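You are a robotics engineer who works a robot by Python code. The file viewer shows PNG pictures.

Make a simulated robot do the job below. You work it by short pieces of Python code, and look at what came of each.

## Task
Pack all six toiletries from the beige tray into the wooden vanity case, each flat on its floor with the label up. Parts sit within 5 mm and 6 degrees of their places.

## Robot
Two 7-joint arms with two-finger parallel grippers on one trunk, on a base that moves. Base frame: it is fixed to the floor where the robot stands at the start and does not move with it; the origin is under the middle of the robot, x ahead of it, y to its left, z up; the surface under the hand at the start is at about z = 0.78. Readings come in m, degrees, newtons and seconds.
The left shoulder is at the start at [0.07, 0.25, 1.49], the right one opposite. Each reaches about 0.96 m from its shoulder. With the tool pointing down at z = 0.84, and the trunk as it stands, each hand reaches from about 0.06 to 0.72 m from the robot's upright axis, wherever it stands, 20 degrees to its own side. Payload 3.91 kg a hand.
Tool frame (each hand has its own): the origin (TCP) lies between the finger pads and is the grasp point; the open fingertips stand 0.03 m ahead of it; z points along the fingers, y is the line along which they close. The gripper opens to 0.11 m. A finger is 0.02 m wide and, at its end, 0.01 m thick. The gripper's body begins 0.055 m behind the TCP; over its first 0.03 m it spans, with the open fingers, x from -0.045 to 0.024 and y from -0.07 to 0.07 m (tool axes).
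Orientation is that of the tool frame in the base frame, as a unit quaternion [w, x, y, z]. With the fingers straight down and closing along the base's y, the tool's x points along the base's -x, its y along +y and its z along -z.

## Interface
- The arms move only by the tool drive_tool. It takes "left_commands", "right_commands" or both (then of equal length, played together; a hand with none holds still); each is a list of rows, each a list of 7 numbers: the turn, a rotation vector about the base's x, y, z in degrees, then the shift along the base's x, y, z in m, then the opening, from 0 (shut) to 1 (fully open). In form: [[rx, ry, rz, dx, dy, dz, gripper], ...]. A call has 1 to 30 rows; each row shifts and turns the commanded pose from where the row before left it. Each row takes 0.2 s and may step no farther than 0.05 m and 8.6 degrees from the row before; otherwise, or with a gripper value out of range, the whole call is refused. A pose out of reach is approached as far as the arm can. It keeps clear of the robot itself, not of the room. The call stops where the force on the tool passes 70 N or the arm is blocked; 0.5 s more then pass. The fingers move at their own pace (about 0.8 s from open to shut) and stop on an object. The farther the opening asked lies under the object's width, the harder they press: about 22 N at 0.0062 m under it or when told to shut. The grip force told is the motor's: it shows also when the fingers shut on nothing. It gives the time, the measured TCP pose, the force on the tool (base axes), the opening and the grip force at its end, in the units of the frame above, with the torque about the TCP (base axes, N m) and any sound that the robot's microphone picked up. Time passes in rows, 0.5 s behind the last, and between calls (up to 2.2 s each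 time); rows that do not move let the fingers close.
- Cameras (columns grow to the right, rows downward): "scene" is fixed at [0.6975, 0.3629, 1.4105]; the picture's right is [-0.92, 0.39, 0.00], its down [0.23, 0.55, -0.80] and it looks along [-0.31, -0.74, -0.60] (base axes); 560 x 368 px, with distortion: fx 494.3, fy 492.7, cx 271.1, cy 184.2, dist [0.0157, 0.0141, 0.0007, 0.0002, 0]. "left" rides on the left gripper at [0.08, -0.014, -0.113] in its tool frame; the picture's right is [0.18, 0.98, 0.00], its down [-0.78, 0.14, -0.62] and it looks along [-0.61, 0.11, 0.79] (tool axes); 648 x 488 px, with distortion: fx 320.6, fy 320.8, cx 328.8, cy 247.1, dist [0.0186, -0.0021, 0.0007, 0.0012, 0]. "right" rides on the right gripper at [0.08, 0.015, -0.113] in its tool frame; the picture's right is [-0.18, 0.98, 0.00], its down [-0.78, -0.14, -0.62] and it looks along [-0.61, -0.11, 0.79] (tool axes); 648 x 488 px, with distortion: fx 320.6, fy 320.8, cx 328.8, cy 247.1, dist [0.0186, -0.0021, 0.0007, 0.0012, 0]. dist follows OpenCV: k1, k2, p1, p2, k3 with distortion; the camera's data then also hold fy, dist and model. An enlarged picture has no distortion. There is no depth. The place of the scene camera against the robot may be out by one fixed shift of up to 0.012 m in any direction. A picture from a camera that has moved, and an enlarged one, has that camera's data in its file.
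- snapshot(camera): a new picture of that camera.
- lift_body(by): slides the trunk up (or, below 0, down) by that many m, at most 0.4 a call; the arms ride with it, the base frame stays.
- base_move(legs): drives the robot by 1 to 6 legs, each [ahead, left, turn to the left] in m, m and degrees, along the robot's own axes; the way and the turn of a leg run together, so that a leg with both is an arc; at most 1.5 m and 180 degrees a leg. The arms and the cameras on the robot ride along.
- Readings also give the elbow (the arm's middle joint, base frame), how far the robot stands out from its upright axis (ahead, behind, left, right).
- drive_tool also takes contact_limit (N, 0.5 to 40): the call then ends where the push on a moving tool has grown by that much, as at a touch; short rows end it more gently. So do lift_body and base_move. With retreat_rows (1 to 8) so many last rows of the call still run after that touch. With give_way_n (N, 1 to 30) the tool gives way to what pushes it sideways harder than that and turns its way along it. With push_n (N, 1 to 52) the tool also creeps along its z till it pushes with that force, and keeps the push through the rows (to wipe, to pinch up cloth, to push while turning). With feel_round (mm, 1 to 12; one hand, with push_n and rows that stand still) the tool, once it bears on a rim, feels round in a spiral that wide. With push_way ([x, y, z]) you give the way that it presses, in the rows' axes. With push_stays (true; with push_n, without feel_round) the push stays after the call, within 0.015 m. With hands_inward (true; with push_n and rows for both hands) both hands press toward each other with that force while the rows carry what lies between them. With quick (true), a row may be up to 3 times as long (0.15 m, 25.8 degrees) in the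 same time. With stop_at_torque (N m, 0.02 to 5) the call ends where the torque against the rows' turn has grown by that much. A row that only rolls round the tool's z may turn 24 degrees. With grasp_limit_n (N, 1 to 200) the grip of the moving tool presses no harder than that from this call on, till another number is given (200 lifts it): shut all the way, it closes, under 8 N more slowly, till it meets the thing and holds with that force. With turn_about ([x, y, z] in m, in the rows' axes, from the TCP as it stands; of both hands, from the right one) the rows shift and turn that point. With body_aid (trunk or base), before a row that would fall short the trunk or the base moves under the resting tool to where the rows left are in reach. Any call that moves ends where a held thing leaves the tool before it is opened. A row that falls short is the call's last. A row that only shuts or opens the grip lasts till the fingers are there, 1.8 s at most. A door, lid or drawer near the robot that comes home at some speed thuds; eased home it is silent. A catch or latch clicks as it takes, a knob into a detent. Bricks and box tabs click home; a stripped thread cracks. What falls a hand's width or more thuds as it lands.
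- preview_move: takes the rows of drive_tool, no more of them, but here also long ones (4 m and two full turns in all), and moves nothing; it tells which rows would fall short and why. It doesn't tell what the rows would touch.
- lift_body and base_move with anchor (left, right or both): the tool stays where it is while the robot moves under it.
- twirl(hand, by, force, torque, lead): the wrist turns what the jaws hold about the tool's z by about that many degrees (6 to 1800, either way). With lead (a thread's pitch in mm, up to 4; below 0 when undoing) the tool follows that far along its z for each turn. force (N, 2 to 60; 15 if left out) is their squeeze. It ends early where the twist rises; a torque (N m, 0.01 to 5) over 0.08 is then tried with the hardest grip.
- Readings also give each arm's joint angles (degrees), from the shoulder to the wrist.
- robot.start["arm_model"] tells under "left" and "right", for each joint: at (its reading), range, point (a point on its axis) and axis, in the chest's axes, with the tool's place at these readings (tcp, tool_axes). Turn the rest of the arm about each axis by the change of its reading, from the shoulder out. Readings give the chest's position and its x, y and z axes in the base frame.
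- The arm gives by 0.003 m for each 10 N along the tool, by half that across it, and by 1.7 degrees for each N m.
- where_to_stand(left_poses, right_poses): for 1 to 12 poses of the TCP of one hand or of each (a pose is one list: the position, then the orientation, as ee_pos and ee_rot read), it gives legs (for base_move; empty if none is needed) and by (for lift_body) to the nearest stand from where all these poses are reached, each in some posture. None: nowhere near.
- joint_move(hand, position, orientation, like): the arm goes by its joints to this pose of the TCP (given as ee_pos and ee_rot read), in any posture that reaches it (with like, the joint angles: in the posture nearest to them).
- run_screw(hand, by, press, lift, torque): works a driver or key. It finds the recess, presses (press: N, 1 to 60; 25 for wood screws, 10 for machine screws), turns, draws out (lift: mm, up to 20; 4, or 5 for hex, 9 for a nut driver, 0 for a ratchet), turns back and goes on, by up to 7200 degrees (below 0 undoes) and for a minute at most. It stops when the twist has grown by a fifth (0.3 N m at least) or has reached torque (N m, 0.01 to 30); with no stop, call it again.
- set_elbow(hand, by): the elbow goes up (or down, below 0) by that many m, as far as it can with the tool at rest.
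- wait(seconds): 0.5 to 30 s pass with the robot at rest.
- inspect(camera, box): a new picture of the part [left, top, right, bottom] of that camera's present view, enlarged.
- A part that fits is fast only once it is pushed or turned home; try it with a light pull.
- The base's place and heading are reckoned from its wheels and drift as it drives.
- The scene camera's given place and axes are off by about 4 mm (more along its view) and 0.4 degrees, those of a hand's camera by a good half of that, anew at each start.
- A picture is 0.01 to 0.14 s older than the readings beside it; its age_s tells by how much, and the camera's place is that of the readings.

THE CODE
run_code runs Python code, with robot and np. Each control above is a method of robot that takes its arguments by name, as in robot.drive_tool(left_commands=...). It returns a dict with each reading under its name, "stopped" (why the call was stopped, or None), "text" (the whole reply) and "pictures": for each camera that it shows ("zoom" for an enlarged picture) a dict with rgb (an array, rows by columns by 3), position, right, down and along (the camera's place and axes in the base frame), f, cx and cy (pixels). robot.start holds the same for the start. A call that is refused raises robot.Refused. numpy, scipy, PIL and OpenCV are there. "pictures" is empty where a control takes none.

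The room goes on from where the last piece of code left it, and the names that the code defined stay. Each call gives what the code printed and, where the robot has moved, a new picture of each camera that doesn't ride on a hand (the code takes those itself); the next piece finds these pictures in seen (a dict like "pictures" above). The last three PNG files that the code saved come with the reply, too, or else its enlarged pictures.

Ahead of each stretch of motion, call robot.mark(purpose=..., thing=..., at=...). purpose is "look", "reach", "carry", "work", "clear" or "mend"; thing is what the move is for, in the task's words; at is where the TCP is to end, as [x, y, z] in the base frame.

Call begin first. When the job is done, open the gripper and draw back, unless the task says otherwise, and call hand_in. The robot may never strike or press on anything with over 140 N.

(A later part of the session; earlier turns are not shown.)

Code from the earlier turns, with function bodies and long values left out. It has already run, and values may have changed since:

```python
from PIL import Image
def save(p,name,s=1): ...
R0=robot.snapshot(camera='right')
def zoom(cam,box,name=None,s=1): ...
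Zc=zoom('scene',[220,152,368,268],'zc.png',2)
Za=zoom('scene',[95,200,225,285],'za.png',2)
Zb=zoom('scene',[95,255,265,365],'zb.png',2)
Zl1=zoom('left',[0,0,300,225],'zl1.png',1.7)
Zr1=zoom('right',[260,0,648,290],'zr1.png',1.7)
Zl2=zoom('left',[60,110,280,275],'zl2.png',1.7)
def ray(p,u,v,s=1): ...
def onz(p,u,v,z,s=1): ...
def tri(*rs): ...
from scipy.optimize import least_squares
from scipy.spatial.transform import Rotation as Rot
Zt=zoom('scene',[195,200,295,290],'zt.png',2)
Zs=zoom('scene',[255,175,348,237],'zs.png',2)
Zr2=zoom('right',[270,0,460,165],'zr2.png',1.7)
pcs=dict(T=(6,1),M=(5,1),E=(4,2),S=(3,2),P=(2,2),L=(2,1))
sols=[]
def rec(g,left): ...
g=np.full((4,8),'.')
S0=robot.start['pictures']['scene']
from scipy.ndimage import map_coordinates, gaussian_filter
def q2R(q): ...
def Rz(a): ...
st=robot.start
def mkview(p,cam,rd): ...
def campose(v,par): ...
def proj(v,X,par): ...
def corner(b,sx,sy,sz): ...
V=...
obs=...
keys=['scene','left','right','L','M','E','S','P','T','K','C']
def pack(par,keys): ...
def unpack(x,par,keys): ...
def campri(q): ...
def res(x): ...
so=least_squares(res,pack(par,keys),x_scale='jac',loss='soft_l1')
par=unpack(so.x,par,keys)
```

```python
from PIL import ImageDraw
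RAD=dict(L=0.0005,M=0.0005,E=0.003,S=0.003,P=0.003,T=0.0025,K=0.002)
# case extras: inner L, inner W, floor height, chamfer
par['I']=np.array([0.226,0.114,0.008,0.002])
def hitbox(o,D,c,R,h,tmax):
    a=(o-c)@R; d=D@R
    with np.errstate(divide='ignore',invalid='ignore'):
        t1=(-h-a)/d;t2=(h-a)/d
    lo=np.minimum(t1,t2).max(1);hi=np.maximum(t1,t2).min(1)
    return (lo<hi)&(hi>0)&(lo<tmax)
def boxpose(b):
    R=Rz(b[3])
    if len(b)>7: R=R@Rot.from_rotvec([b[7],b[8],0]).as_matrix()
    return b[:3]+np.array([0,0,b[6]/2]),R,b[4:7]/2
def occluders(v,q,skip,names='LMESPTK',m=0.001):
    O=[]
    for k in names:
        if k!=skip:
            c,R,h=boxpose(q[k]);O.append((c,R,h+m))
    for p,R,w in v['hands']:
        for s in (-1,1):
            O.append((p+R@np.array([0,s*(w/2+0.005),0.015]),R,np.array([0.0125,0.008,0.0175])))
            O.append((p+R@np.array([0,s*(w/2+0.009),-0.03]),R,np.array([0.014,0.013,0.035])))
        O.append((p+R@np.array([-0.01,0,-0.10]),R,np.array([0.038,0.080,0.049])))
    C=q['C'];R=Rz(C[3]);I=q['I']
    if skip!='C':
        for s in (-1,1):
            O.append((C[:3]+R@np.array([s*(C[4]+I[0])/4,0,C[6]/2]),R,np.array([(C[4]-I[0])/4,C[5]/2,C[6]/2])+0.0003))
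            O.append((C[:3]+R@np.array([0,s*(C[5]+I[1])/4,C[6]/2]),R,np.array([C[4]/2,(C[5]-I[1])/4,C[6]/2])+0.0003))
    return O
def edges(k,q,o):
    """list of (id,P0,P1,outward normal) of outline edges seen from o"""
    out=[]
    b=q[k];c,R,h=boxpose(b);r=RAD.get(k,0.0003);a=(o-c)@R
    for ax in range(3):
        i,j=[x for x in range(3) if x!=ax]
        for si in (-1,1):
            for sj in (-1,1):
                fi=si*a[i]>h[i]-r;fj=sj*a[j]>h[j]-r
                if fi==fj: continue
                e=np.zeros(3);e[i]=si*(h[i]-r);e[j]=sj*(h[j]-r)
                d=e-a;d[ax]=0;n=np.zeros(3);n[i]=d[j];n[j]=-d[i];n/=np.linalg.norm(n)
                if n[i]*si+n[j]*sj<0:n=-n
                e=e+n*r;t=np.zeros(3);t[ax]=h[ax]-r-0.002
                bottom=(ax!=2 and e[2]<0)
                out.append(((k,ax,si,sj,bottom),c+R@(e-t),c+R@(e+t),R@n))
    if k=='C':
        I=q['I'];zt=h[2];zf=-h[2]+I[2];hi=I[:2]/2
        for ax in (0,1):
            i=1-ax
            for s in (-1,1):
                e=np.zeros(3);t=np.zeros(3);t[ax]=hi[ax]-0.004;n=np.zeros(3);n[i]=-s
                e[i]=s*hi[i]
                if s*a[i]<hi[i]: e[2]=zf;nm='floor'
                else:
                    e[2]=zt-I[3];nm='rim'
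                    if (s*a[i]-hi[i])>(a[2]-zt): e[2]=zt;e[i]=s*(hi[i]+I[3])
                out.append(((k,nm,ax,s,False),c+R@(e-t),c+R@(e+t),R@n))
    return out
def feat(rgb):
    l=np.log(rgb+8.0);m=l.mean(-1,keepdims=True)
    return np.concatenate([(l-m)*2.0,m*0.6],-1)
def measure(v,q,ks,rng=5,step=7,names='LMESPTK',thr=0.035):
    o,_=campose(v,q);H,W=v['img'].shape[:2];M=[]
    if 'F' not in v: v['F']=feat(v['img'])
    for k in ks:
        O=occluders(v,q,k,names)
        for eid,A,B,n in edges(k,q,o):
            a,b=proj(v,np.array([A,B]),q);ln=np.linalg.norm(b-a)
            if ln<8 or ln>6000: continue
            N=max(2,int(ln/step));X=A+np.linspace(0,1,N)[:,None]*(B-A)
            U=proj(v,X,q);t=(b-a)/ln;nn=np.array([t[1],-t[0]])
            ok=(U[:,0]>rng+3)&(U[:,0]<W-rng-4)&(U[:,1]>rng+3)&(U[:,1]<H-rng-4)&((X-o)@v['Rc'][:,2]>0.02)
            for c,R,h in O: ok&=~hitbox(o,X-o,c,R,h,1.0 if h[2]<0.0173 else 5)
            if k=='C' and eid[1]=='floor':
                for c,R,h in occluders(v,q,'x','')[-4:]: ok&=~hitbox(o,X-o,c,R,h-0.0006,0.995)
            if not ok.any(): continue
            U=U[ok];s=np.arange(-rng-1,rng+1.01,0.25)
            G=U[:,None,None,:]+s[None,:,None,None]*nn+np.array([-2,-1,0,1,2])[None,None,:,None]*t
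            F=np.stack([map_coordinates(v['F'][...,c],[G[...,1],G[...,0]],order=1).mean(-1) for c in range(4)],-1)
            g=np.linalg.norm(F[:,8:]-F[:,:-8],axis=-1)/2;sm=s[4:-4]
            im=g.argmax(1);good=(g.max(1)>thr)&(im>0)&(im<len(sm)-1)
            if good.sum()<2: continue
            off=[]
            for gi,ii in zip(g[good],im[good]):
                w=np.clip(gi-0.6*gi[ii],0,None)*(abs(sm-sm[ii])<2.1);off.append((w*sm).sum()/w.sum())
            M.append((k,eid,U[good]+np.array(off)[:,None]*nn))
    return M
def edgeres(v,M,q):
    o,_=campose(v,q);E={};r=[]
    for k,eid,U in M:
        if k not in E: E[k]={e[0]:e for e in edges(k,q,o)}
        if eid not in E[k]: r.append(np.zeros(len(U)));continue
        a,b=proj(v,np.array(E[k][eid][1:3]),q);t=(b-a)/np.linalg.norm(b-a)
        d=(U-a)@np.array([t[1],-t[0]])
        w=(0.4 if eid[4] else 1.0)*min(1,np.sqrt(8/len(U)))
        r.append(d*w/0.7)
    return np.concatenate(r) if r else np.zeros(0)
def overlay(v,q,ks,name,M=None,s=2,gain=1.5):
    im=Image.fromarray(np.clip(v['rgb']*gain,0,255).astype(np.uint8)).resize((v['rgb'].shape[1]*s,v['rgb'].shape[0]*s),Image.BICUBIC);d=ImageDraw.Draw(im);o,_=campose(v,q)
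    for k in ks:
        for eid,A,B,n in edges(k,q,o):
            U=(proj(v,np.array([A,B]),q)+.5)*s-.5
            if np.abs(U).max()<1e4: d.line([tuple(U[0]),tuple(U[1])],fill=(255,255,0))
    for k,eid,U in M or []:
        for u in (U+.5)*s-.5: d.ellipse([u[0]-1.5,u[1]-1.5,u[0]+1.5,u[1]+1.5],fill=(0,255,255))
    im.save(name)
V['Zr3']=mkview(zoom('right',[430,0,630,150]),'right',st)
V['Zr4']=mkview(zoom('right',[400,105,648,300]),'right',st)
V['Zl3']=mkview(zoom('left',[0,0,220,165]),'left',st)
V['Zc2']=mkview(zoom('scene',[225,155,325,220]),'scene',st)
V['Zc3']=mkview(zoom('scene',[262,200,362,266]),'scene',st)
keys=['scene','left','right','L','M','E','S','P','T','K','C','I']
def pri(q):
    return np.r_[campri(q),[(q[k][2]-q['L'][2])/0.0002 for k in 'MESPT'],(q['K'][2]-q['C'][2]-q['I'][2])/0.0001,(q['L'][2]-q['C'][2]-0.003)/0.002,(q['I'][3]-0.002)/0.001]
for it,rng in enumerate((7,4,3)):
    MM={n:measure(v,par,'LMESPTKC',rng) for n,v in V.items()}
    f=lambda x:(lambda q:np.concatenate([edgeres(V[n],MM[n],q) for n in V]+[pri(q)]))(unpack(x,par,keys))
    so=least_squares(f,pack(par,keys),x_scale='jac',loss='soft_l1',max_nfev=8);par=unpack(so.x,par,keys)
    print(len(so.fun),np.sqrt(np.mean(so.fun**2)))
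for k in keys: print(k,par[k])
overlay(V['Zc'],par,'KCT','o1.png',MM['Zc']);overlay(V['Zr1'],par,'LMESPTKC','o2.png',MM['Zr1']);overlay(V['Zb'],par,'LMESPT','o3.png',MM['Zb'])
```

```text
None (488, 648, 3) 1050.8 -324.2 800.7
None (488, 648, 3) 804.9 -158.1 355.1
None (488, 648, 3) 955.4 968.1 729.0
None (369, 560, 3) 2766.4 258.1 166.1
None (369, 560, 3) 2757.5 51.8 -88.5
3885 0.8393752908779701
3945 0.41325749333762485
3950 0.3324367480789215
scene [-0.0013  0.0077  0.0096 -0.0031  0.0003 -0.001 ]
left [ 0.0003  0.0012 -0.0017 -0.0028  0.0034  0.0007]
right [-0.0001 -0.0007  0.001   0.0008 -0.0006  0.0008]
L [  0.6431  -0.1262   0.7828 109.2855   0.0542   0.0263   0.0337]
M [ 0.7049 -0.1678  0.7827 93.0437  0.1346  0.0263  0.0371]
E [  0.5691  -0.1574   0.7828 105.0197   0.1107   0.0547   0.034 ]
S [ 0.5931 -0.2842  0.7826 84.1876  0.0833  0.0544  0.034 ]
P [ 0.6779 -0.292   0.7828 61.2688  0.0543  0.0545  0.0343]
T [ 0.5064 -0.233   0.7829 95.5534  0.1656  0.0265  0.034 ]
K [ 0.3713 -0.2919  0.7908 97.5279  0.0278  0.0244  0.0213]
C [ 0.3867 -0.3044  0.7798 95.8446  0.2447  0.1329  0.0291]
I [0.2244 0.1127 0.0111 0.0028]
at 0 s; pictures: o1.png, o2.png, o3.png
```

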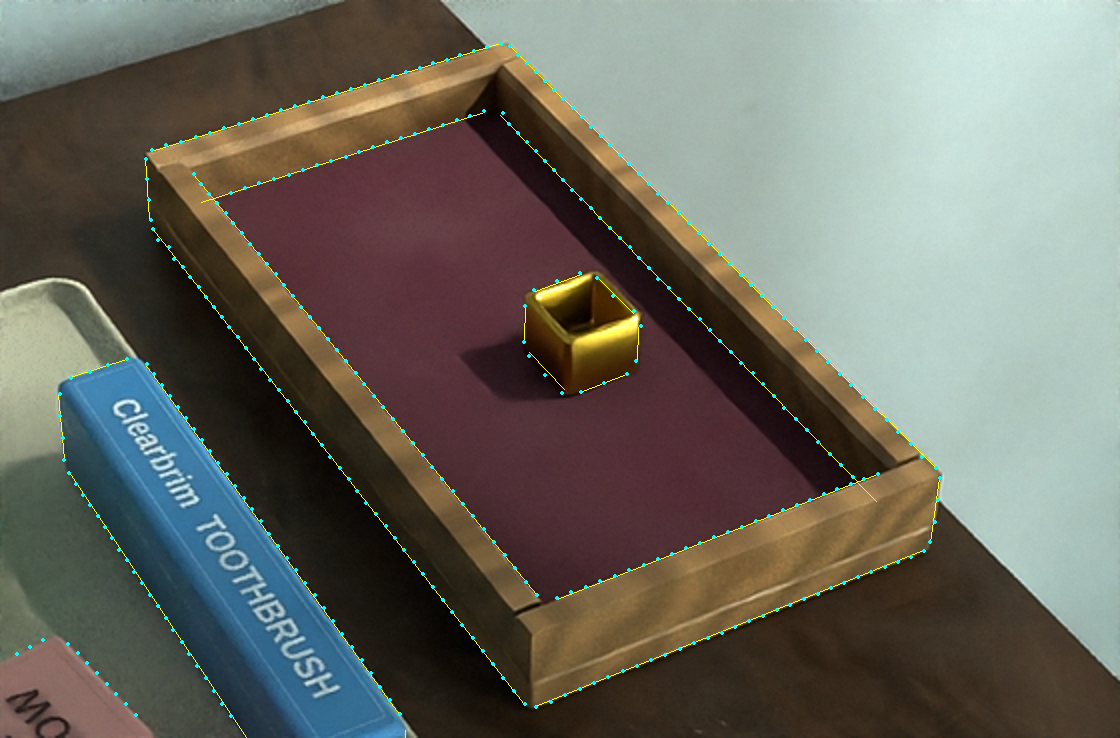

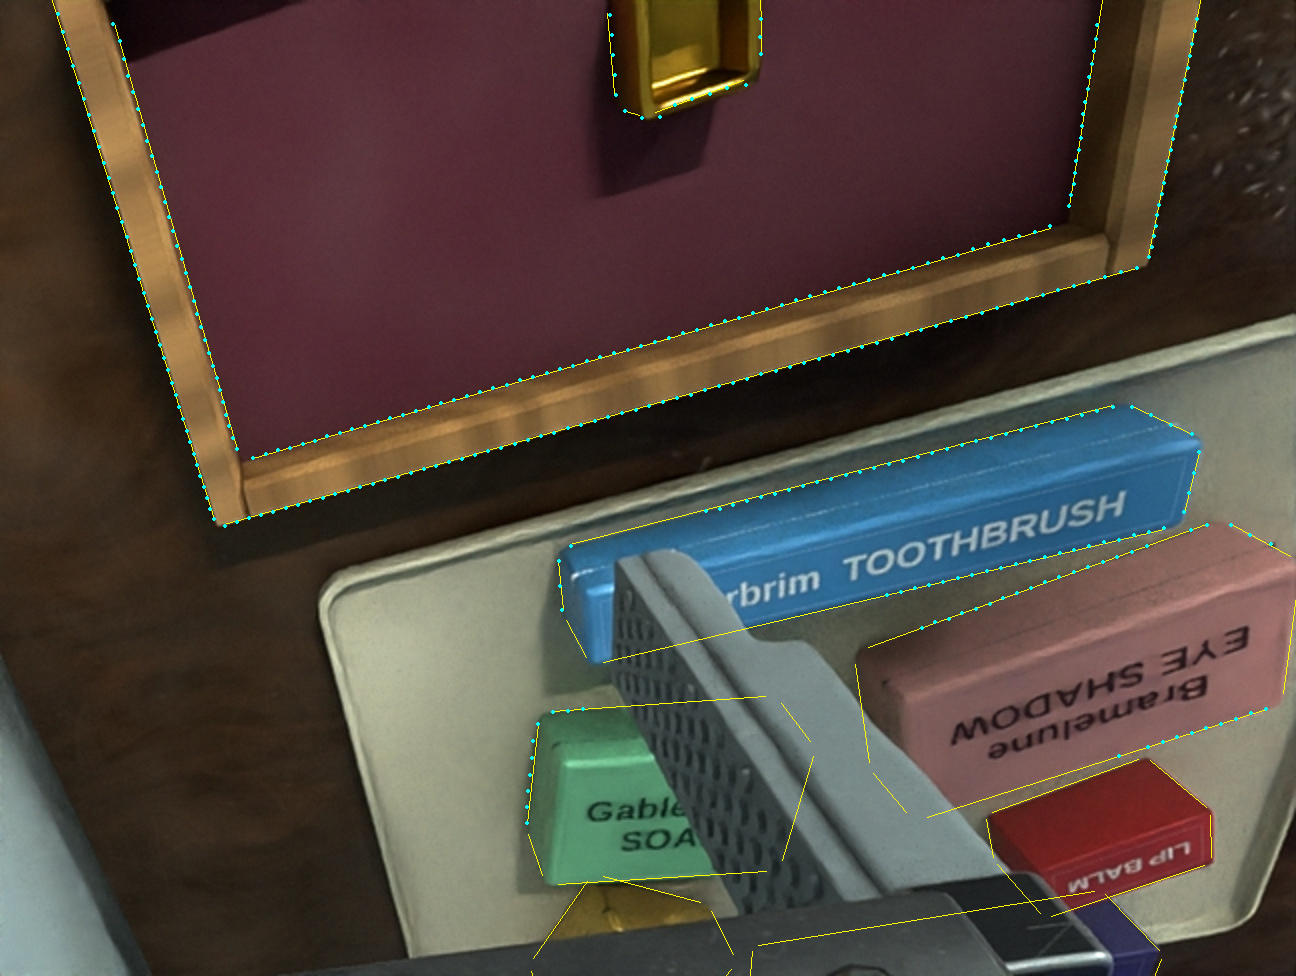

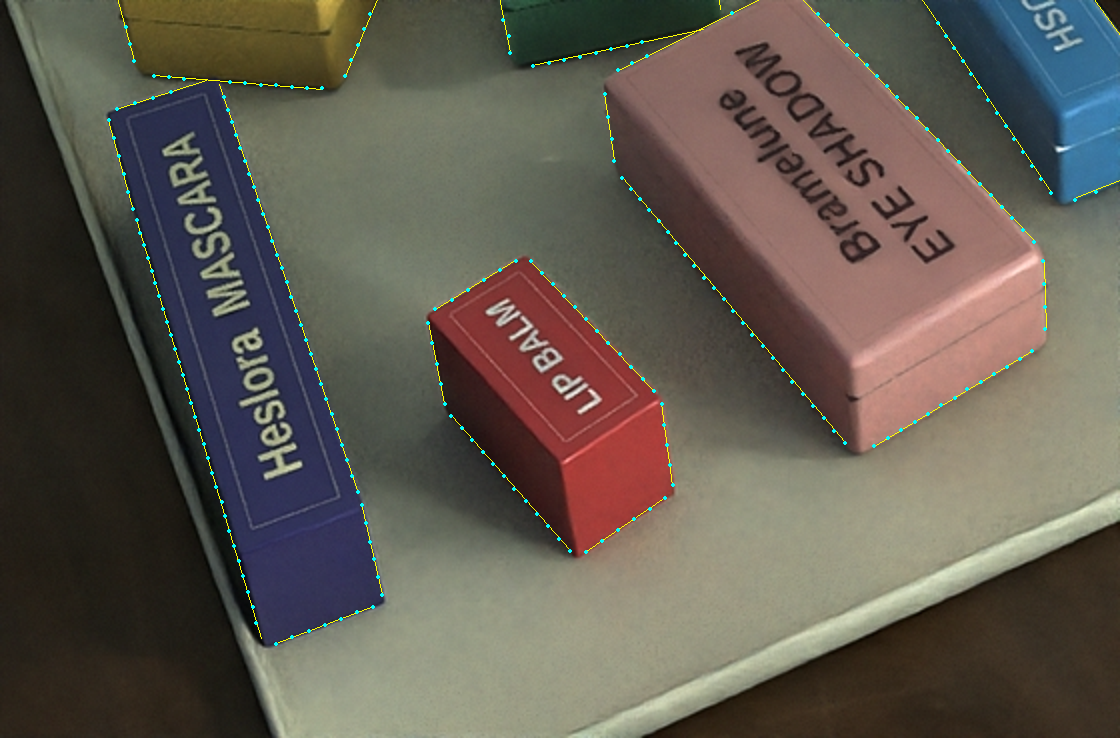

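```python
print(repr(st['right_ee_pos']),repr(st['right_ee_rot']),repr(R0['pictures']['right']['position']))
R00=np.diag([-1.,1,-1])
def Rt(psi): return Rz(psi)@R00
def R2q(R): 
    q=Rot.from_matrix(R).as_quat();return [q[3],q[0],q[1],q[2]]
def prev(wps,p0,psi0):
    rows=[]
    for p,psi in wps:
        rows.append([0,0,psi-psi0,*(np.array(p)-p0),0.6]);p0=np.array(p);psi0=psi
    return robot.preview_move(right_commands=[list(map(float,r)) for r in rows])
wps=[((0.593,-0.284,0.90),-95.8),((0.593,-0.284,0.835),-95.8),((0.35,-0.237,0.89),-84.2),((0.35,-0.237,0.843),-84.2),((0.678,-0.292,0.89),-28.7),((0.678,-0.292,0.835),-28.7),((0.406,-0.218,0.843),5.8),((0.643,-0.138,0.835),-70.7),((0.705,-0.169,0.835),-87),((0.35,-0.35,0.843),-84.2)]
print(prev(wps,np.array(st['right_ee_pos']),0)['text'])
print(robot.where_to_stand(right_poses=[[*map(float,p),*map(float,R2q(Rt(s)))] for p,s in wps])['text'])
```

```text
[0.4229, -0.4086, 1.0002] [-0.001, 0.0, 1.0, 0.001] array([ 0.3442, -0.3923,  1.1132])
right hand would fall short: row 9 (row 9: the arm is stretched; short by 0.029 m and 7.0 degrees; another posture of the arm reaches the last pose; with body_aid the robot looks for a place from which the rows are in reach)
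legs: [[0.075, 0.0, 0.0]]
by: -0.2
at 0 s; pictures: scene
```

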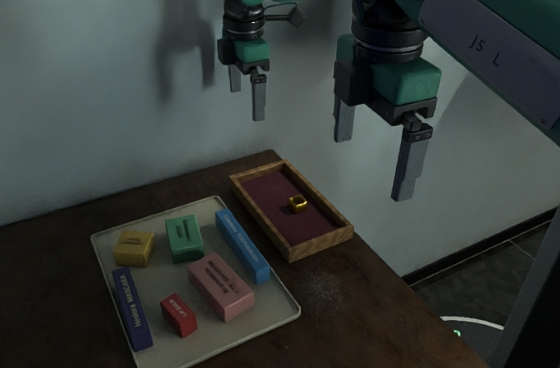

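```python
LOG=[]
def note(r):
    global rd
    rd=r;LOG.append({k:v for k,v in r.items() if k not in('pictures','text')})
    R=q2R(r['right_ee_rot']);e=Rot.from_matrix(R@R00.T)
    psi=np.degrees(np.arctan2(-R[1,0],-R[0,0]))
    print('t',r['time_s'],'stop',r['stopped'],'pos',r['right_ee_pos'],'psi %.2f'%psi,'zaxis',R[:,2],'F',r['right_wrist_force'],'Tq',r['right_ft_torque'],'w',r['right_grip_width'],r['right_finger_force'],'\n   joints',r['right_joint angles'],'elbow',r['right_elbow'],'chest',r['chest position'],[ (k,r[k]) for k in r if 'sound' in k or 'heard' in k])
    return r
def cur():
    R=q2R(rd['right_ee_rot']);return np.array(rd['right_ee_pos']),np.degrees(np.arctan2(-R[1,0],-R[0,0]))
robot.mark(purpose='reach',thing='soap',at=[0.593,-0.284,0.836])
r=note(robot.lift_body(by=-0.08));print(r['text'])
def addview(name,cam,box=None):
    p=(robot.inspect(camera=cam,box=box)['pictures']['zoom'] if box is not None else robot.snapshot(camera=cam)['pictures'][cam])
    V[name]=mkview(p,cam,rd);return V[name]
addview('r1','right');addview('r1a','right',[200,0,648,336]);addview('l1','left');addview('l1a','left',[0,0,320,240])
save(V['r1'],'r1.png',1.5);save(V['l1'],'l1.png',1.5)
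```

```text
t 1.6 stop None pos [0.424, -0.4069, 0.9196] psi 0.00 zaxis [-0.002  0.002 -1.   ] F [-0.3, 0.5, -1.3] Tq [-0.01, -0.01, 0.02] w 0.11 0.1 
   joints [-5.4, 35.6, -4.1, 107.7, 35.2, -96.6, 13.6] elbow [0.0585, -0.4837, 1.0871] chest [0.0038, -0.0021, 1.4094] []
time_s: 1.6
left_ee_pos: [0.424, -0.0106, 1.0386]
left_ee_rot: [-0.001, 0.0, 1.0, 0.001]
left_wrist_force: [1.3, -0.5, 0.5]
left_ft_torque: [0.03, 0.0, -0.04]
left_grip_width: 0.1099
left_finger_force: 0.1
left_joint angles: [46.2, 16.6, -72.4, 110.6, 50.6, -105.1, 81.8]
left_elbow: [0.3539, 0.3483, 1.146]
right_ee_pos: [0.424, -0.4069, 0.9196]
right_ee_rot: [-0.001, 0.0, 1.0, 0.001]
right_wrist_force: [-0.3, 0.5, -1.3]
right_ft_torque: [-0.01, -0.01, 0.02]
right_grip_width: 0.11
right_finger_force: 0.1
right_joint angles: [-5.4, 35.6, -4.1, 107.7, 35.2, -96.6, 13.6]
right_elbow: [0.0585, -0.4837, 1.0871]
trunk travel left (down, up): [-0.845, 0.095]
robot x, y, heading: [0.0024, 0.0005, 0.1]
stands out: [0.471, 0.29, 0.415, 0.562]
chest position: [0.0038, -0.0021, 1.4094]
chest axes: [[1.0, 0.0, -0.0027], [0.0, 1.0, 0.0011], [0.0027, -0.0011, 1.0]]
at 2 s; pictures: scene, r1.png, l1.png
```

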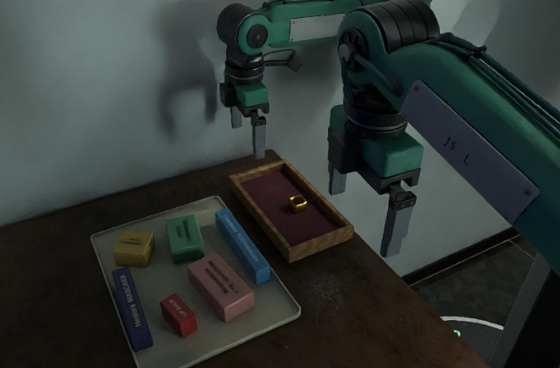

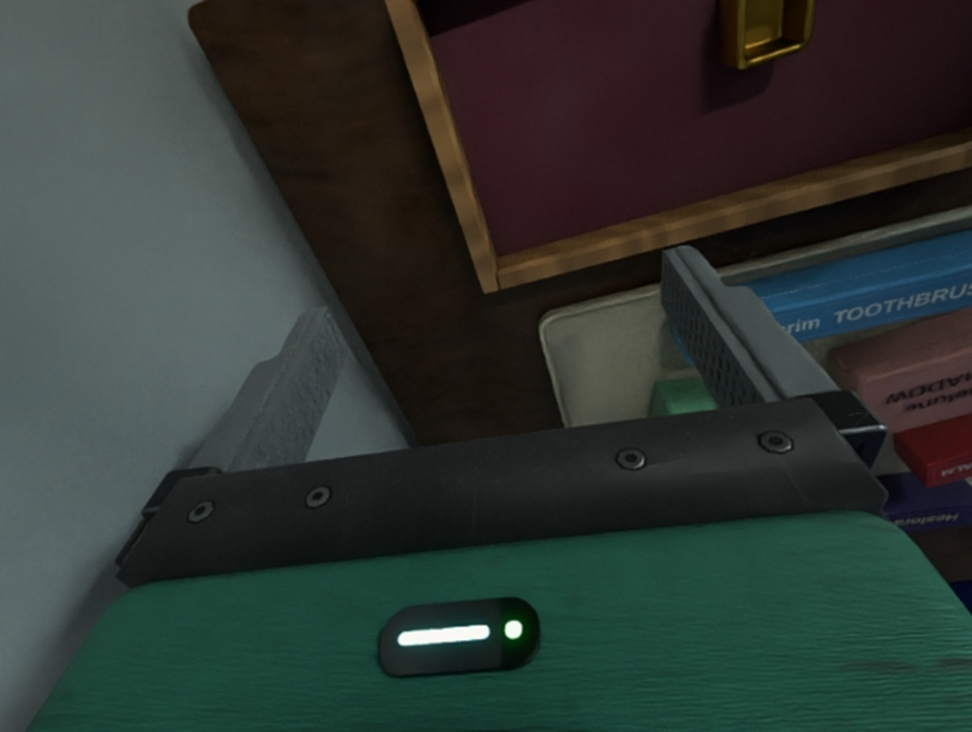

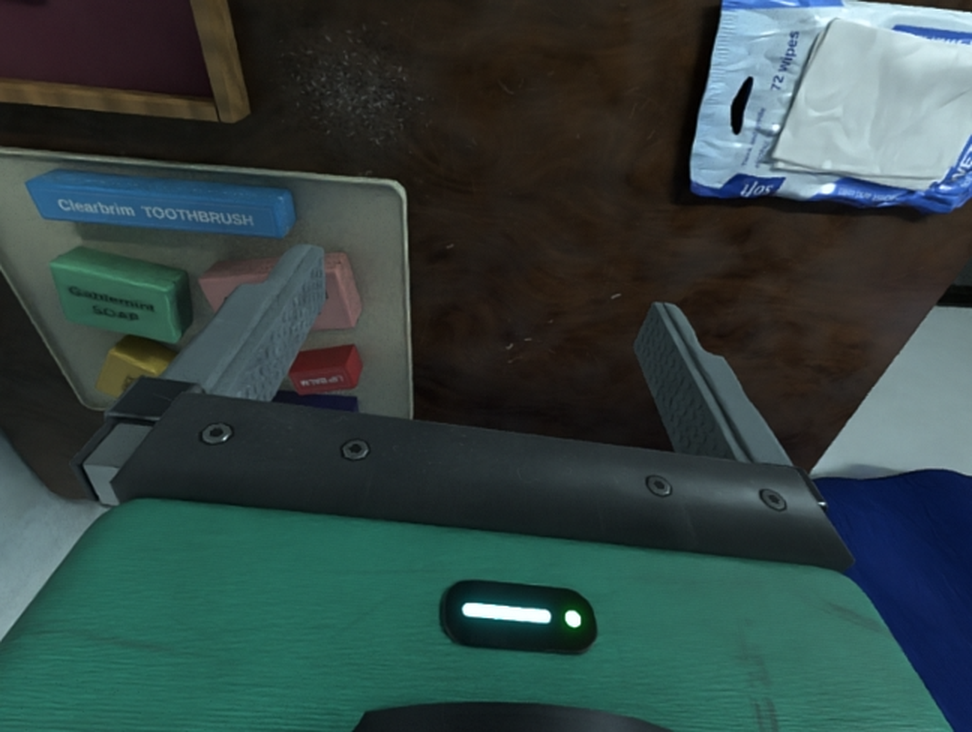

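```python
for n in ('Zr1','r1','r1a','Zl1','l1'): print(n,V[n]['position'],V[n]['right'],V[n]['along'])
CMD=dict(p=np.array([0.4236,-0.4076,0.920]),psi=0.0,w=0.11)
def rows_for(wps,vmax=0.042,wmax=8.0,blend=0.03,minrows=2,ease=1.5):
    """wps: list of (pos,psi,width); rounded polyline from the commanded pose, eased"""
    P=[np.r_[CMD['p'],CMD['psi'],CMD['w']]]+[np.r_[p,s,w] for p,s,w in wps]
    pts=[P[0]]
    for i in range(1,len(P)-1):
        a,b,c=P[i-1],P[i],P[i+1]
        fa=min(0.5,blend/max(np.linalg.norm((a-b)[:3]),1e-6));fc=min(0.5,blend/max(np.linalg.norm((c-b)[:3]),1e-6))
        A=b+(a-b)*fa;C=b+(c-b)*fc
        pts+=[(1-t)**2*A+2*t*(1-t)*b+t*t*C for t in np.linspace(0,1,9)]
    pts=np.array(pts+[P[-1]]);d=np.diff(pts,axis=0)
    cost=np.r_[0,np.cumsum(np.maximum(np.maximum(np.linalg.norm(d[:,:3],axis=1)/vmax,abs(d[:,3])/wmax),1e-6))]
    n=max(minrows,int(np.ceil(cost[-1]+ease)))
    sp=np.minimum(1,np.minimum(np.arange(n)+0.7,n-np.arange(n)-0.3)/(ease+0.5))
    while sp.sum()<cost[-1]:
        n+=1;sp=np.minimum(1,np.minimum(np.arange(n)+0.7,n-np.arange(n)-0.3)/(ease+0.5))
    s=np.r_[0,np.cumsum(sp)]/sp.sum()*cost[-1]
    Q=np.stack([np.interp(s,cost,pts[:,k]) for k in range(5)],1);D=np.diff(Q,axis=0)
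    return [[0.,0.,float(x[3]),float(x[0]),float(x[1]),float(x[2]),float(np.clip(q[4]/0.11,0,1))] for x,q in zip(D,Q[1:])]
def run(rows,**kw):
    r=robot.drive_tool(right_commands=rows,**kw);note(r)
    a=np.array(rows);CMD['p']=CMD['p']+a[:,3:6].sum(0);CMD['psi']+=a[:,2].sum();CMD['w']=a[-1,6]*0.11
    print('   rows',len(rows),'cmd',CMD)
    if r['stopped']: print(r['text'])
    return r
def go(wps,kw={},**k): return run(rows_for(wps,**k),**kw)
r=go([((0.593,-0.284,0.895),-95.8,0.070)])
addview('r2','right');addview('r2a','right',[180,100,480,325]);addview('r2b','right',[0,60,300,330]);addview('r2c','right',[380,60,648,330])
print(V['r2']['position'],V['r2']['right'],V['r2']['along'])
overlay(V['r2'],par,'LMESPTKC','o1.png');overlay(V['r2a'],par,'LMESPTKC','o2.png')
```

```text
Zr1 [ 0.3442 -0.3923  1.1132] [0.1782 0.984  0.001 ] [ 0.6043 -0.1087 -0.7893]
r1 [ 0.3435 -0.3932  1.0336] [0.1777 0.9841 0.0012] [ 0.6042 -0.1082 -0.7895]
r1a [ 0.3435 -0.3932  1.0336] [0.1777 0.9841 0.0012] [ 0.6042 -0.1082 -0.7895]
Zl1 [ 0.3444 -0.0252  1.2314] [-0.1786  0.984   0.0021] [ 0.6038  0.1113 -0.7893]
l1 [ 0.3441 -0.0247  1.1521] [-0.1779  0.9841  0.0037] [ 0.6043  0.1122 -0.7888]
t 5.6 stop None pos [0.5925, -0.2821, 0.8947] psi -96.00 zaxis [-0.0043 -0.0012 -1.    ] F [0.4, 0.1, 0.5] Tq [0.0, 0.03, 0.02] w 0.0701 0.1 
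   joints [19.5, 1.3, 3.2, 80.9, 0.2, -100.3, 92.6] elbow [0.2234, -0.2574, 1.0421] chest [0.0051, -0.0001, 1.4112] []
   rows 14 cmd {'p': array([ 0.593, -0.284,  0.895]), 'psi': np.float64(-95.8), 'w': np.float64(0.07)}
[ 0.6154 -0.2038  1.0088] [ 0.9604 -0.2787 -0.0015] [-0.1726 -0.5907 -0.7882]
at 6 s; pictures: scene, o1.png, o2.png
```

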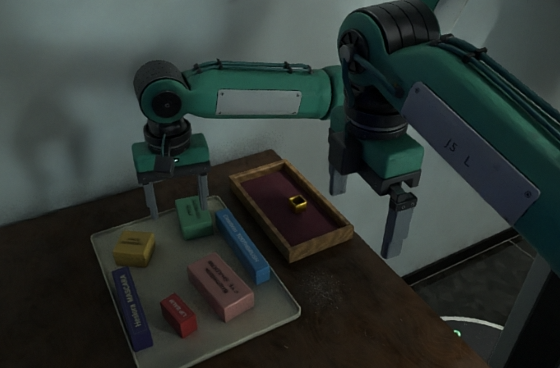

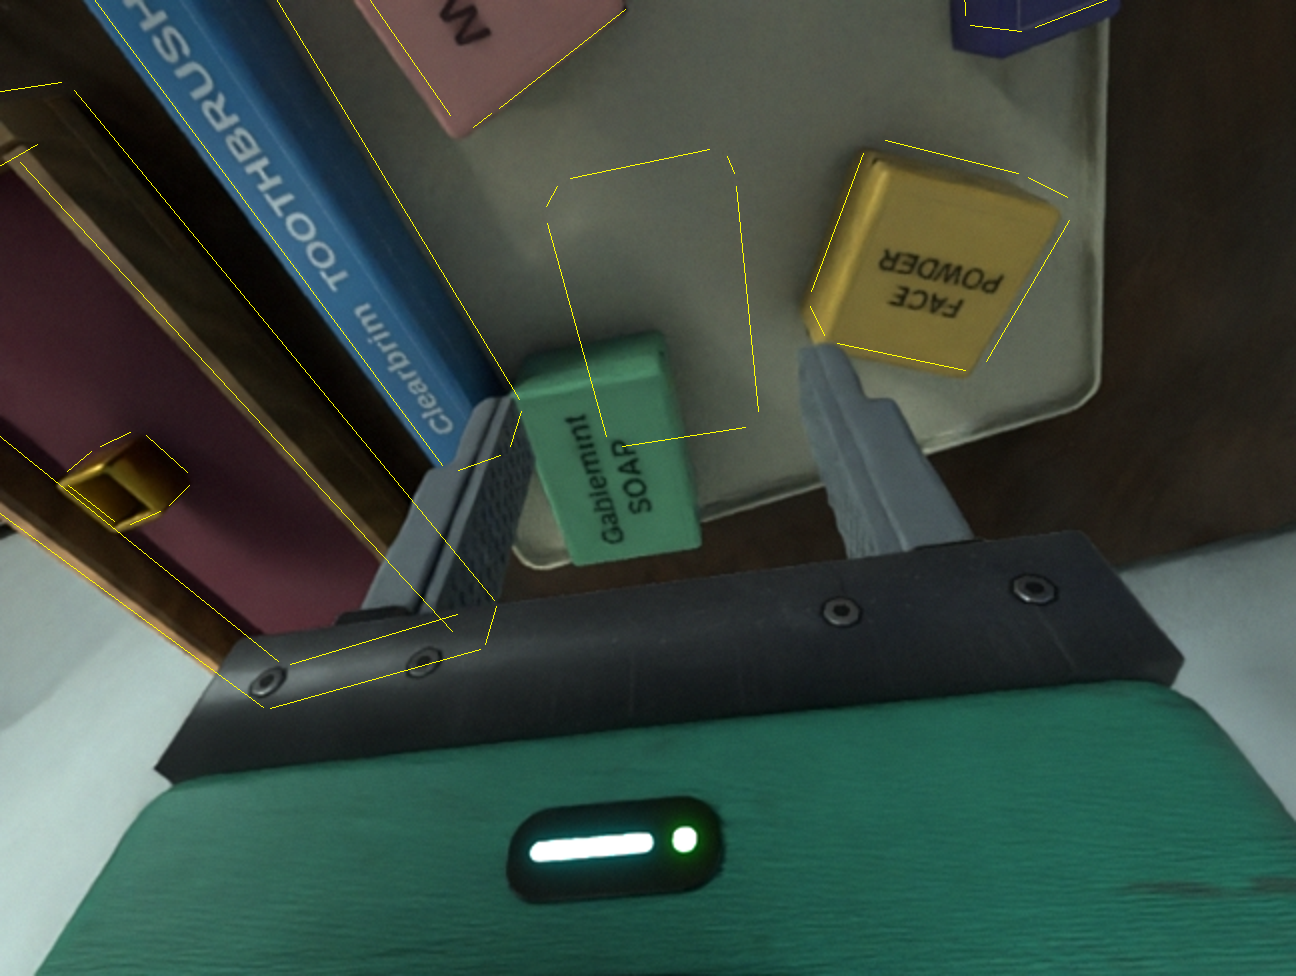

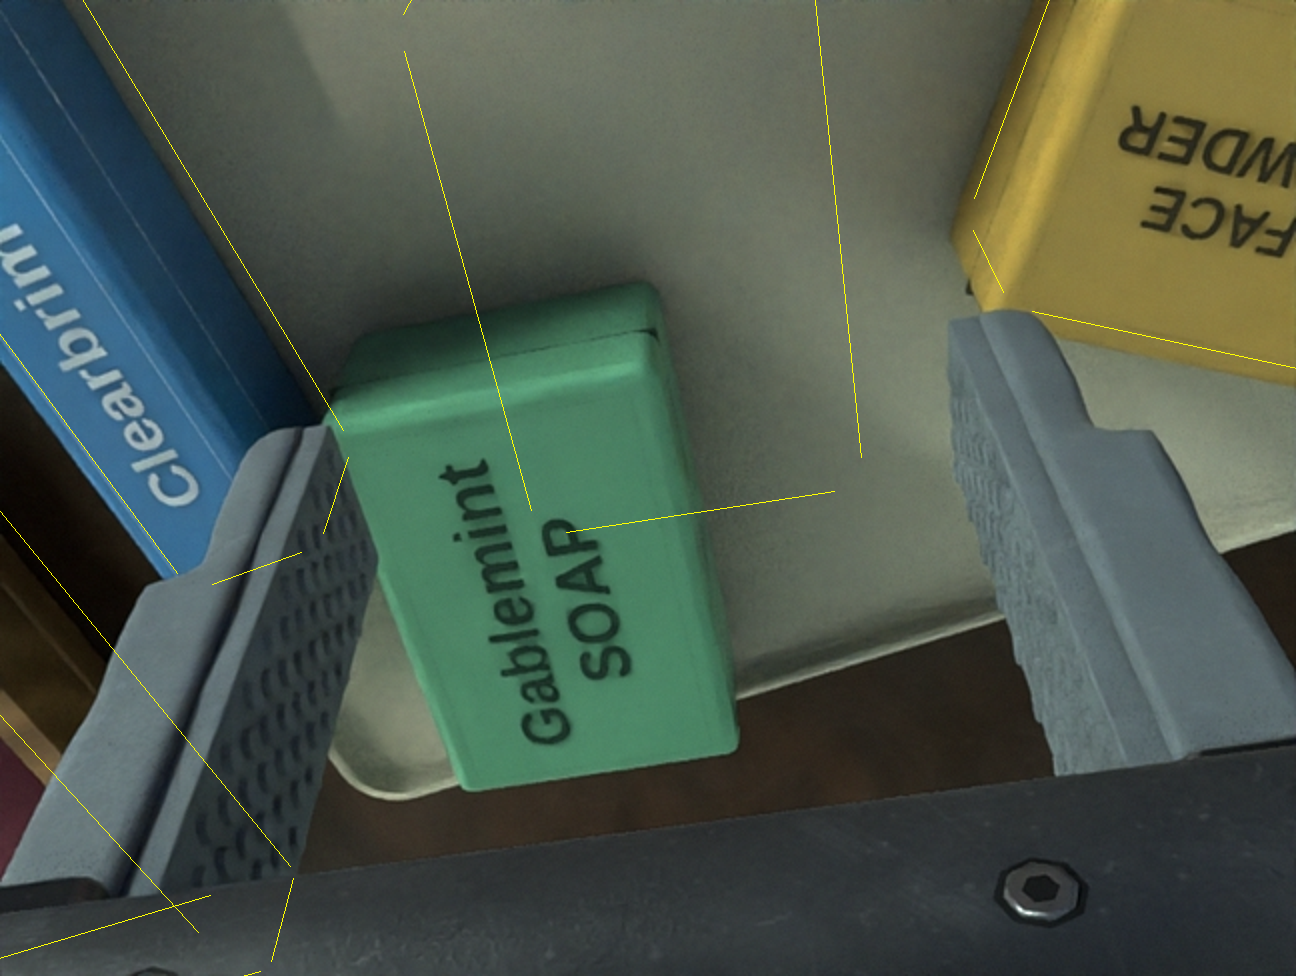

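```python
addview('s2a','scene',[95,185,245,285]);addview('s2b','scene',[95,255,265,365]);addview('s2c','scene',[220,152,368,268]);addview('l2a','left',[0,0,320,240])
overlay(V['s2a'],par,'LMESPTKC','o1.png');overlay(V['s2b'],par,'LMESPTKC','o2.png');overlay(V['s2c'],par,'TKC','o3.png')
print(r['text'])
```

```text
time_s: 5.6
left_ee_pos: [0.425, -0.0097, 1.0383]
left_ee_rot: [-0.001, 0.0, 1.0, 0.001]
left_wrist_force: [0.0, 0.0, 0.3]
left_ft_torque: [-0.01, -0.01, -0.02]
left_grip_width: 0.1099
left_finger_force: 0.0
left_joint angles: [46.1, 16.6, -72.5, 110.6, 50.6, -105.1, 81.9]
left_elbow: [0.3541, 0.3464, 1.1478]
right_ee_pos: [0.5925, -0.2821, 0.8947]
right_ee_rot: [-0.001, 0.743, 0.669, -0.002]
right_wrist_force: [0.4, 0.1, 0.5]
right_ft_torque: [0.0, 0.03, 0.02]
right_grip_width: 0.0701
right_finger_force: 0.1
right_joint angles: [19.5, 1.3, 3.2, 80.9, 0.2, -100.3, 92.6]
right_elbow: [0.2234, -0.2574, 1.0421]
right joints allow a turn about the tool's z of: [60.0, -310.0]
trunk travel left (down, up): [-0.845, 0.095]
robot x, y, heading: [0.0024, 0.0005, 0.1]
stands out: [0.651, 0.29, 0.416, 0.329]
chest position: [0.0051, -0.0001, 1.4112]
chest axes: [[1.0, 0.0, -0.0035], [0.0, 1.0, 0.0003], [0.0035, -0.0003, 1.0]]
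at 6 s; pictures: o1.png, o2.png, o3.png
```

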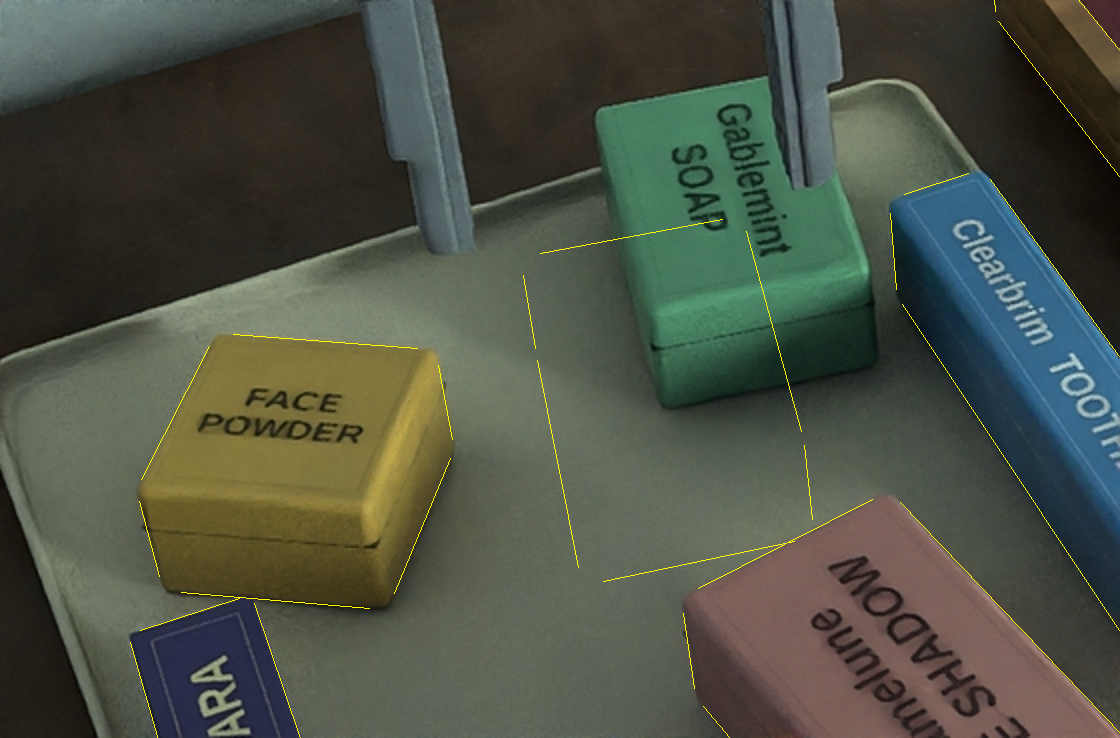

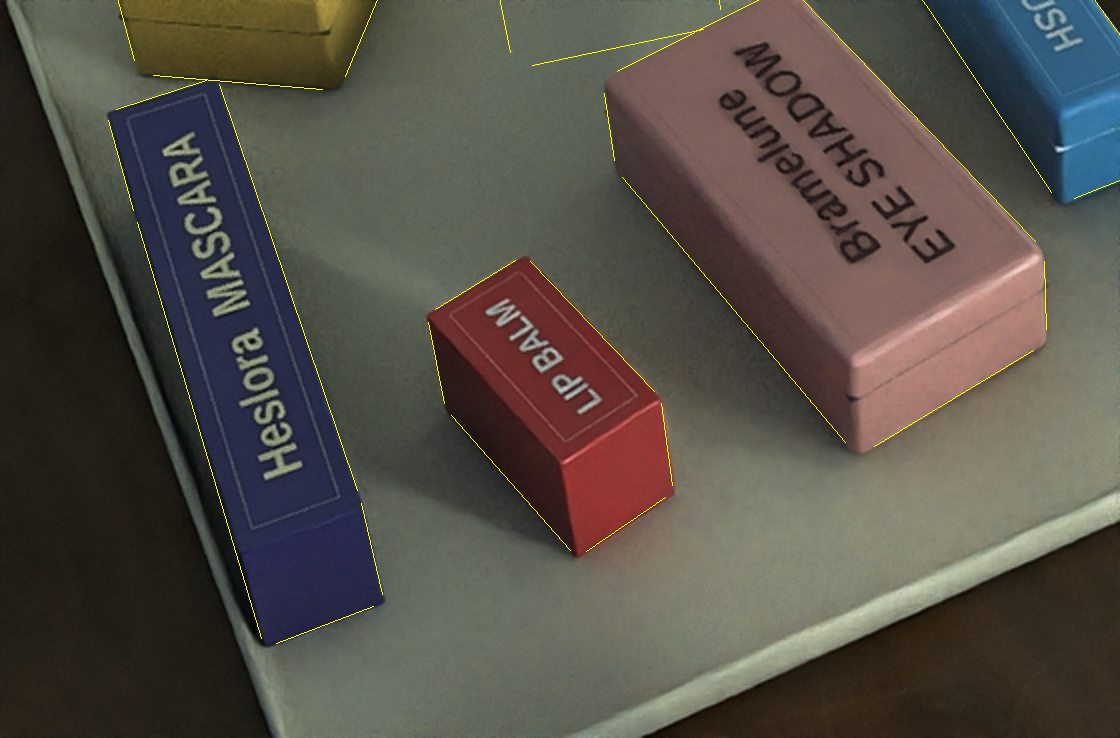

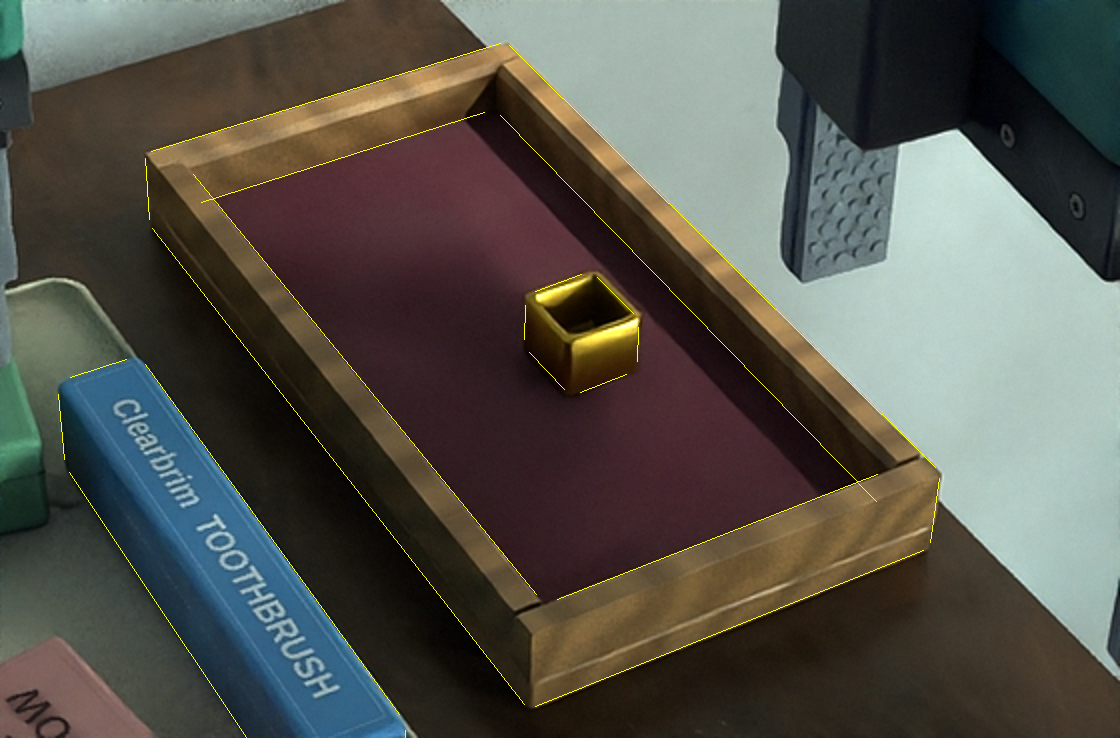

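```python
class RD(dict):
    def get(s,k,d=None): return dict.get(s,k[0],d)
RAD=RD(RAD)
def campose(v,par):
    d=par[v['cam']]; R=v['Rc'];o=np.array(v['position'])
    if v.get('stop') in par:
        n=par[v['stop']];Rn=Rot.from_rotvec(n[3:]).as_matrix();R=Rn@R;o=o+n[:3]
    return o+R@d[:3], R@Rot.from_rotvec(d[3:]).as_matrix()
STOPS=[]
def setstop(names,s):
    for n in names: V[n]['stop']=s
    if s not in par: par[s]=np.zeros(6);STOPS.append(s)
setstop(['Zr1','Zr2','Zr3','Zr4'],'n_r0');setstop(['r1','r1a'],'n_r1');setstop(['r2','r2a','r2b','r2c'],'n_r2')
setstop(['Zl1','Zl2','Zl3'],'n_l0');setstop(['l1','l1a'],'n_l1');setstop(['l2a'],'n_l2')
a=onz(V['s2a'],666,410,0.783,2);b=onz(V['s2a'],880,362,0.783,2);a0=onz(Za,678,556,0.783,2);b0=onz(Za,942,495,0.783,2)
par['S2']=par['S'].copy();par['S2'][:2]+=((a+b-a0-b0)/2)[:2]*0.985;par['S2'][3]+=np.degrees(np.arctan2(*(a-b)[[1,0]])-np.arctan2(*(a0-b0)[[1,0]]));print(par['S2'])
par['M'][[4,6]]=0.138,0.034;par['M'][1]-=0.0015;par['K'][3:7]=par['C'][3],0.026,0.026,0.021
for n in V: V[n]['objs']=['L','M','E','S','P','T','K','C']
for n in ['r2','r2a','r2b','r2c','s2a','s2b','s2c','l2a']: V[n]['objs']=['L','M','E','S2','P','T','K','C']
USE=[n for n in V if n not in('r1','l1','s2b','s2c','r2')]
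NOM=dict(L=(2,1),M=(5,1),E=(4,2),S=(3,2),P=(2,2),T=(6,1))
par['G']=np.array([0.028,0.002,0.034]) # cell, gap, height
from scipy.sparse import lil_matrix
def solve(USE,keys,pri,rngs=(6,3),nfev=8,remeasure=None):
    global par
    for rng in rngs:
        for n in (remeasure if remeasure is not None else USE):
            v=V[n];ob=v['objs'];sc=rng if not isinstance(rng,float) else int(np.clip(rng*v['f']/np.linalg.norm(v['position'][2]-0.80)/1.3,3,30))
            MM[n]=measure(v,par,v.get('meas',ob),sc,names=[k for k in ob if k!='C'])
        deps={n:{V[n]['cam'],V[n].get('stop'),'I',*[m[0] for m in MM[n]]} for n in USE}
        def f(x):
            q=unpack(x,par,keys);return np.concatenate([edgeres(V[n],MM[n],q) for n in USE]+[pri(q)])
        def jac(x):
            q=unpack(x,par,keys);base=[edgeres(V[n],MM[n],q) for n in USE];p0=pri(q);off=np.r_[0,np.cumsum([len(b) for b in base])]
            J=np.zeros((off[-1]+len(p0),len(x)));c=0
            for k in keys:
                for i in range(len(q[k])):
                    q2=dict(q);q2[k]=q[k].copy();q2[k][i]+=1e-6
                    for j,n in enumerate(USE):
                        if k in deps[n]:
                            if k in RAD or k[0] in RAD and k not in('scene',):
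                                idx=np.concatenate([np.full(len(m[2]),m[0]==k) for m in MM[n]])
                                J[off[j]:off[j+1],c][idx]=(edgeres(V[n],[m for m in MM[n] if m[0]==k],q2)-base[j][idx])/1e-6
                            else: J[off[j]:off[j+1],c]=(edgeres(V[n],MM[n],q2)-base[j])/1e-6
                    J[off[-1]:,c]=(pri(q2)-p0)/1e-6;c+=1
            return J
        npri=len(pri(par))
        def loss(z):
            t=1+z;r=np.array([np.log(t),1/t,-1/t**2]) if rng==rngs[-1] else np.array([2*(t**.5-1),t**-.5,-.5*t**-1.5])
            r[2]=0
            r[0,-npri:]=z[-npri:];r[1,-npri:]=1;return r
        so=least_squares(f,pack(par,keys),jac=jac,x_scale='jac',loss=loss,max_nfev=nfev);par=unpack(so.x,par,keys)
        print(rng,len(so.fun),'rms %.2f med %.2f pri %.1f'%(np.sqrt(np.mean(so.fun**2)),np.median(abs(so.fun)),(so.fun[-npri:]**2).sum()))
    return so
TRAY=['L','M','E','S','S2','P','T']
def pri(q):
    r=[campri(q)]+[q[s]/np.r_[[0.0005]*3,[np.radians(0.06)]*3] for s in STOPS]
    G=q['G']
    for k in TRAY:
        n=NOM[k[0]];r.append([(q[k][2]-q['L'][2])/0.0002,(q[k][4]-n[0]*G[0]+G[1])/0.0003,(q[k][5]-n[1]*G[0]+G[1])/0.0003,(q[k][6]-G[2])/0.0003])
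    r.append([(q['K'][2]-q['C'][2]-q['I'][2])/0.0001,(q['K'][3]-q['C'][3])/0.05,(q['K'][4]-q['K'][5])/0.0001,(q['L'][2]-q['C'][2]-0.003)/0.002,(q['I'][3]-0.003)/0.001,(q['C'][4]-q['C'][5]-4*G[0])/0.0002,(q['I'][0]-q['I'][1]-4*G[0])/0.0002])
    return np.concatenate(r)
import time;t0=time.time()
keys=['scene','left','right',*TRAY,'K','C','I','G',*STOPS]
so=solve(USE,keys,pri,rngs=(0.005,0.002,3))
for k in keys: print(k,par[k])
print(time.time()-t0)
overlay(V['r2b'],par,V['r2']['objs'],'o1.png',MM['r2b']);overlay(V['r2a'],par,V['r2']['objs'],'o2.png',MM['r2a']);overlay(V['r2c'],par,V['r2']['objs'],'o3.png',MM['r2c'])
```

```text
[ 0.5609 -0.3343  0.7826 84.5226  0.0833  0.0544  0.034 ]
0.005 5411 rms 1.21 med 0.16 pri 45.1
0.002 5736 rms 0.51 med 0.15 pri 45.2
3 5767 rms 0.43 med 0.15 pri 39.4
scene [-0.001   0.0068  0.0106 -0.0036  0.0024 -0.0021]
left [ 0.     -0.0002 -0.0025 -0.0014  0.0027  0.0007]
right [ 0.0006 -0.002  -0.0001  0.0011 -0.0021  0.0017]
L [  0.6408  -0.1264   0.7825 109.1655   0.0543   0.0263   0.0337]
M [ 0.7026 -0.1696  0.7824 92.9201  0.1379  0.0264  0.0339]
E [  0.5667  -0.1576   0.7825 105.0126   0.1105   0.0547   0.034 ]
S [ 0.5907 -0.2843  0.7823 84.1583  0.0829  0.0544  0.0341]
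S2 [ 0.5598 -0.3342  0.7824 85.2675  0.0826  0.0545  0.0343]
P [ 0.6753 -0.2922  0.7824 61.3465  0.0545  0.0545  0.034 ]
T [ 0.504  -0.233   0.7827 95.5058  0.1655  0.0265  0.0341]
K [ 0.3687 -0.2917  0.7904 95.8238  0.0261  0.026   0.0228]
C [ 0.3842 -0.3042  0.7799 95.8187  0.2445  0.1331  0.0289]
I [0.2244 0.113  0.0108 0.0025]
G [0.0278 0.0012 0.034 ]
n_r0 [-0.0006 -0.0004 -0.0001 -0.0004  0.0006  0.0005]
n_r1 [ 0.0006  0.0003 -0.0001  0.0004 -0.0008 -0.0001]
n_r2 [ 0.0001  0.0001  0.0001  0.0003  0.     -0.0006]
n_l0 [-0.0002  0.0004 -0.      0.0011 -0.0002 -0.0001]
n_l1 [ 0.0004 -0.0002  0.0001 -0.0004 -0.0001  0.0006]
n_l2 [-0.0003 -0.0002  0.0001 -0.0004  0.0002 -0.0003]
40.2655713558197
at 6 s; pictures: o1.png, o2.png, o3.png
```

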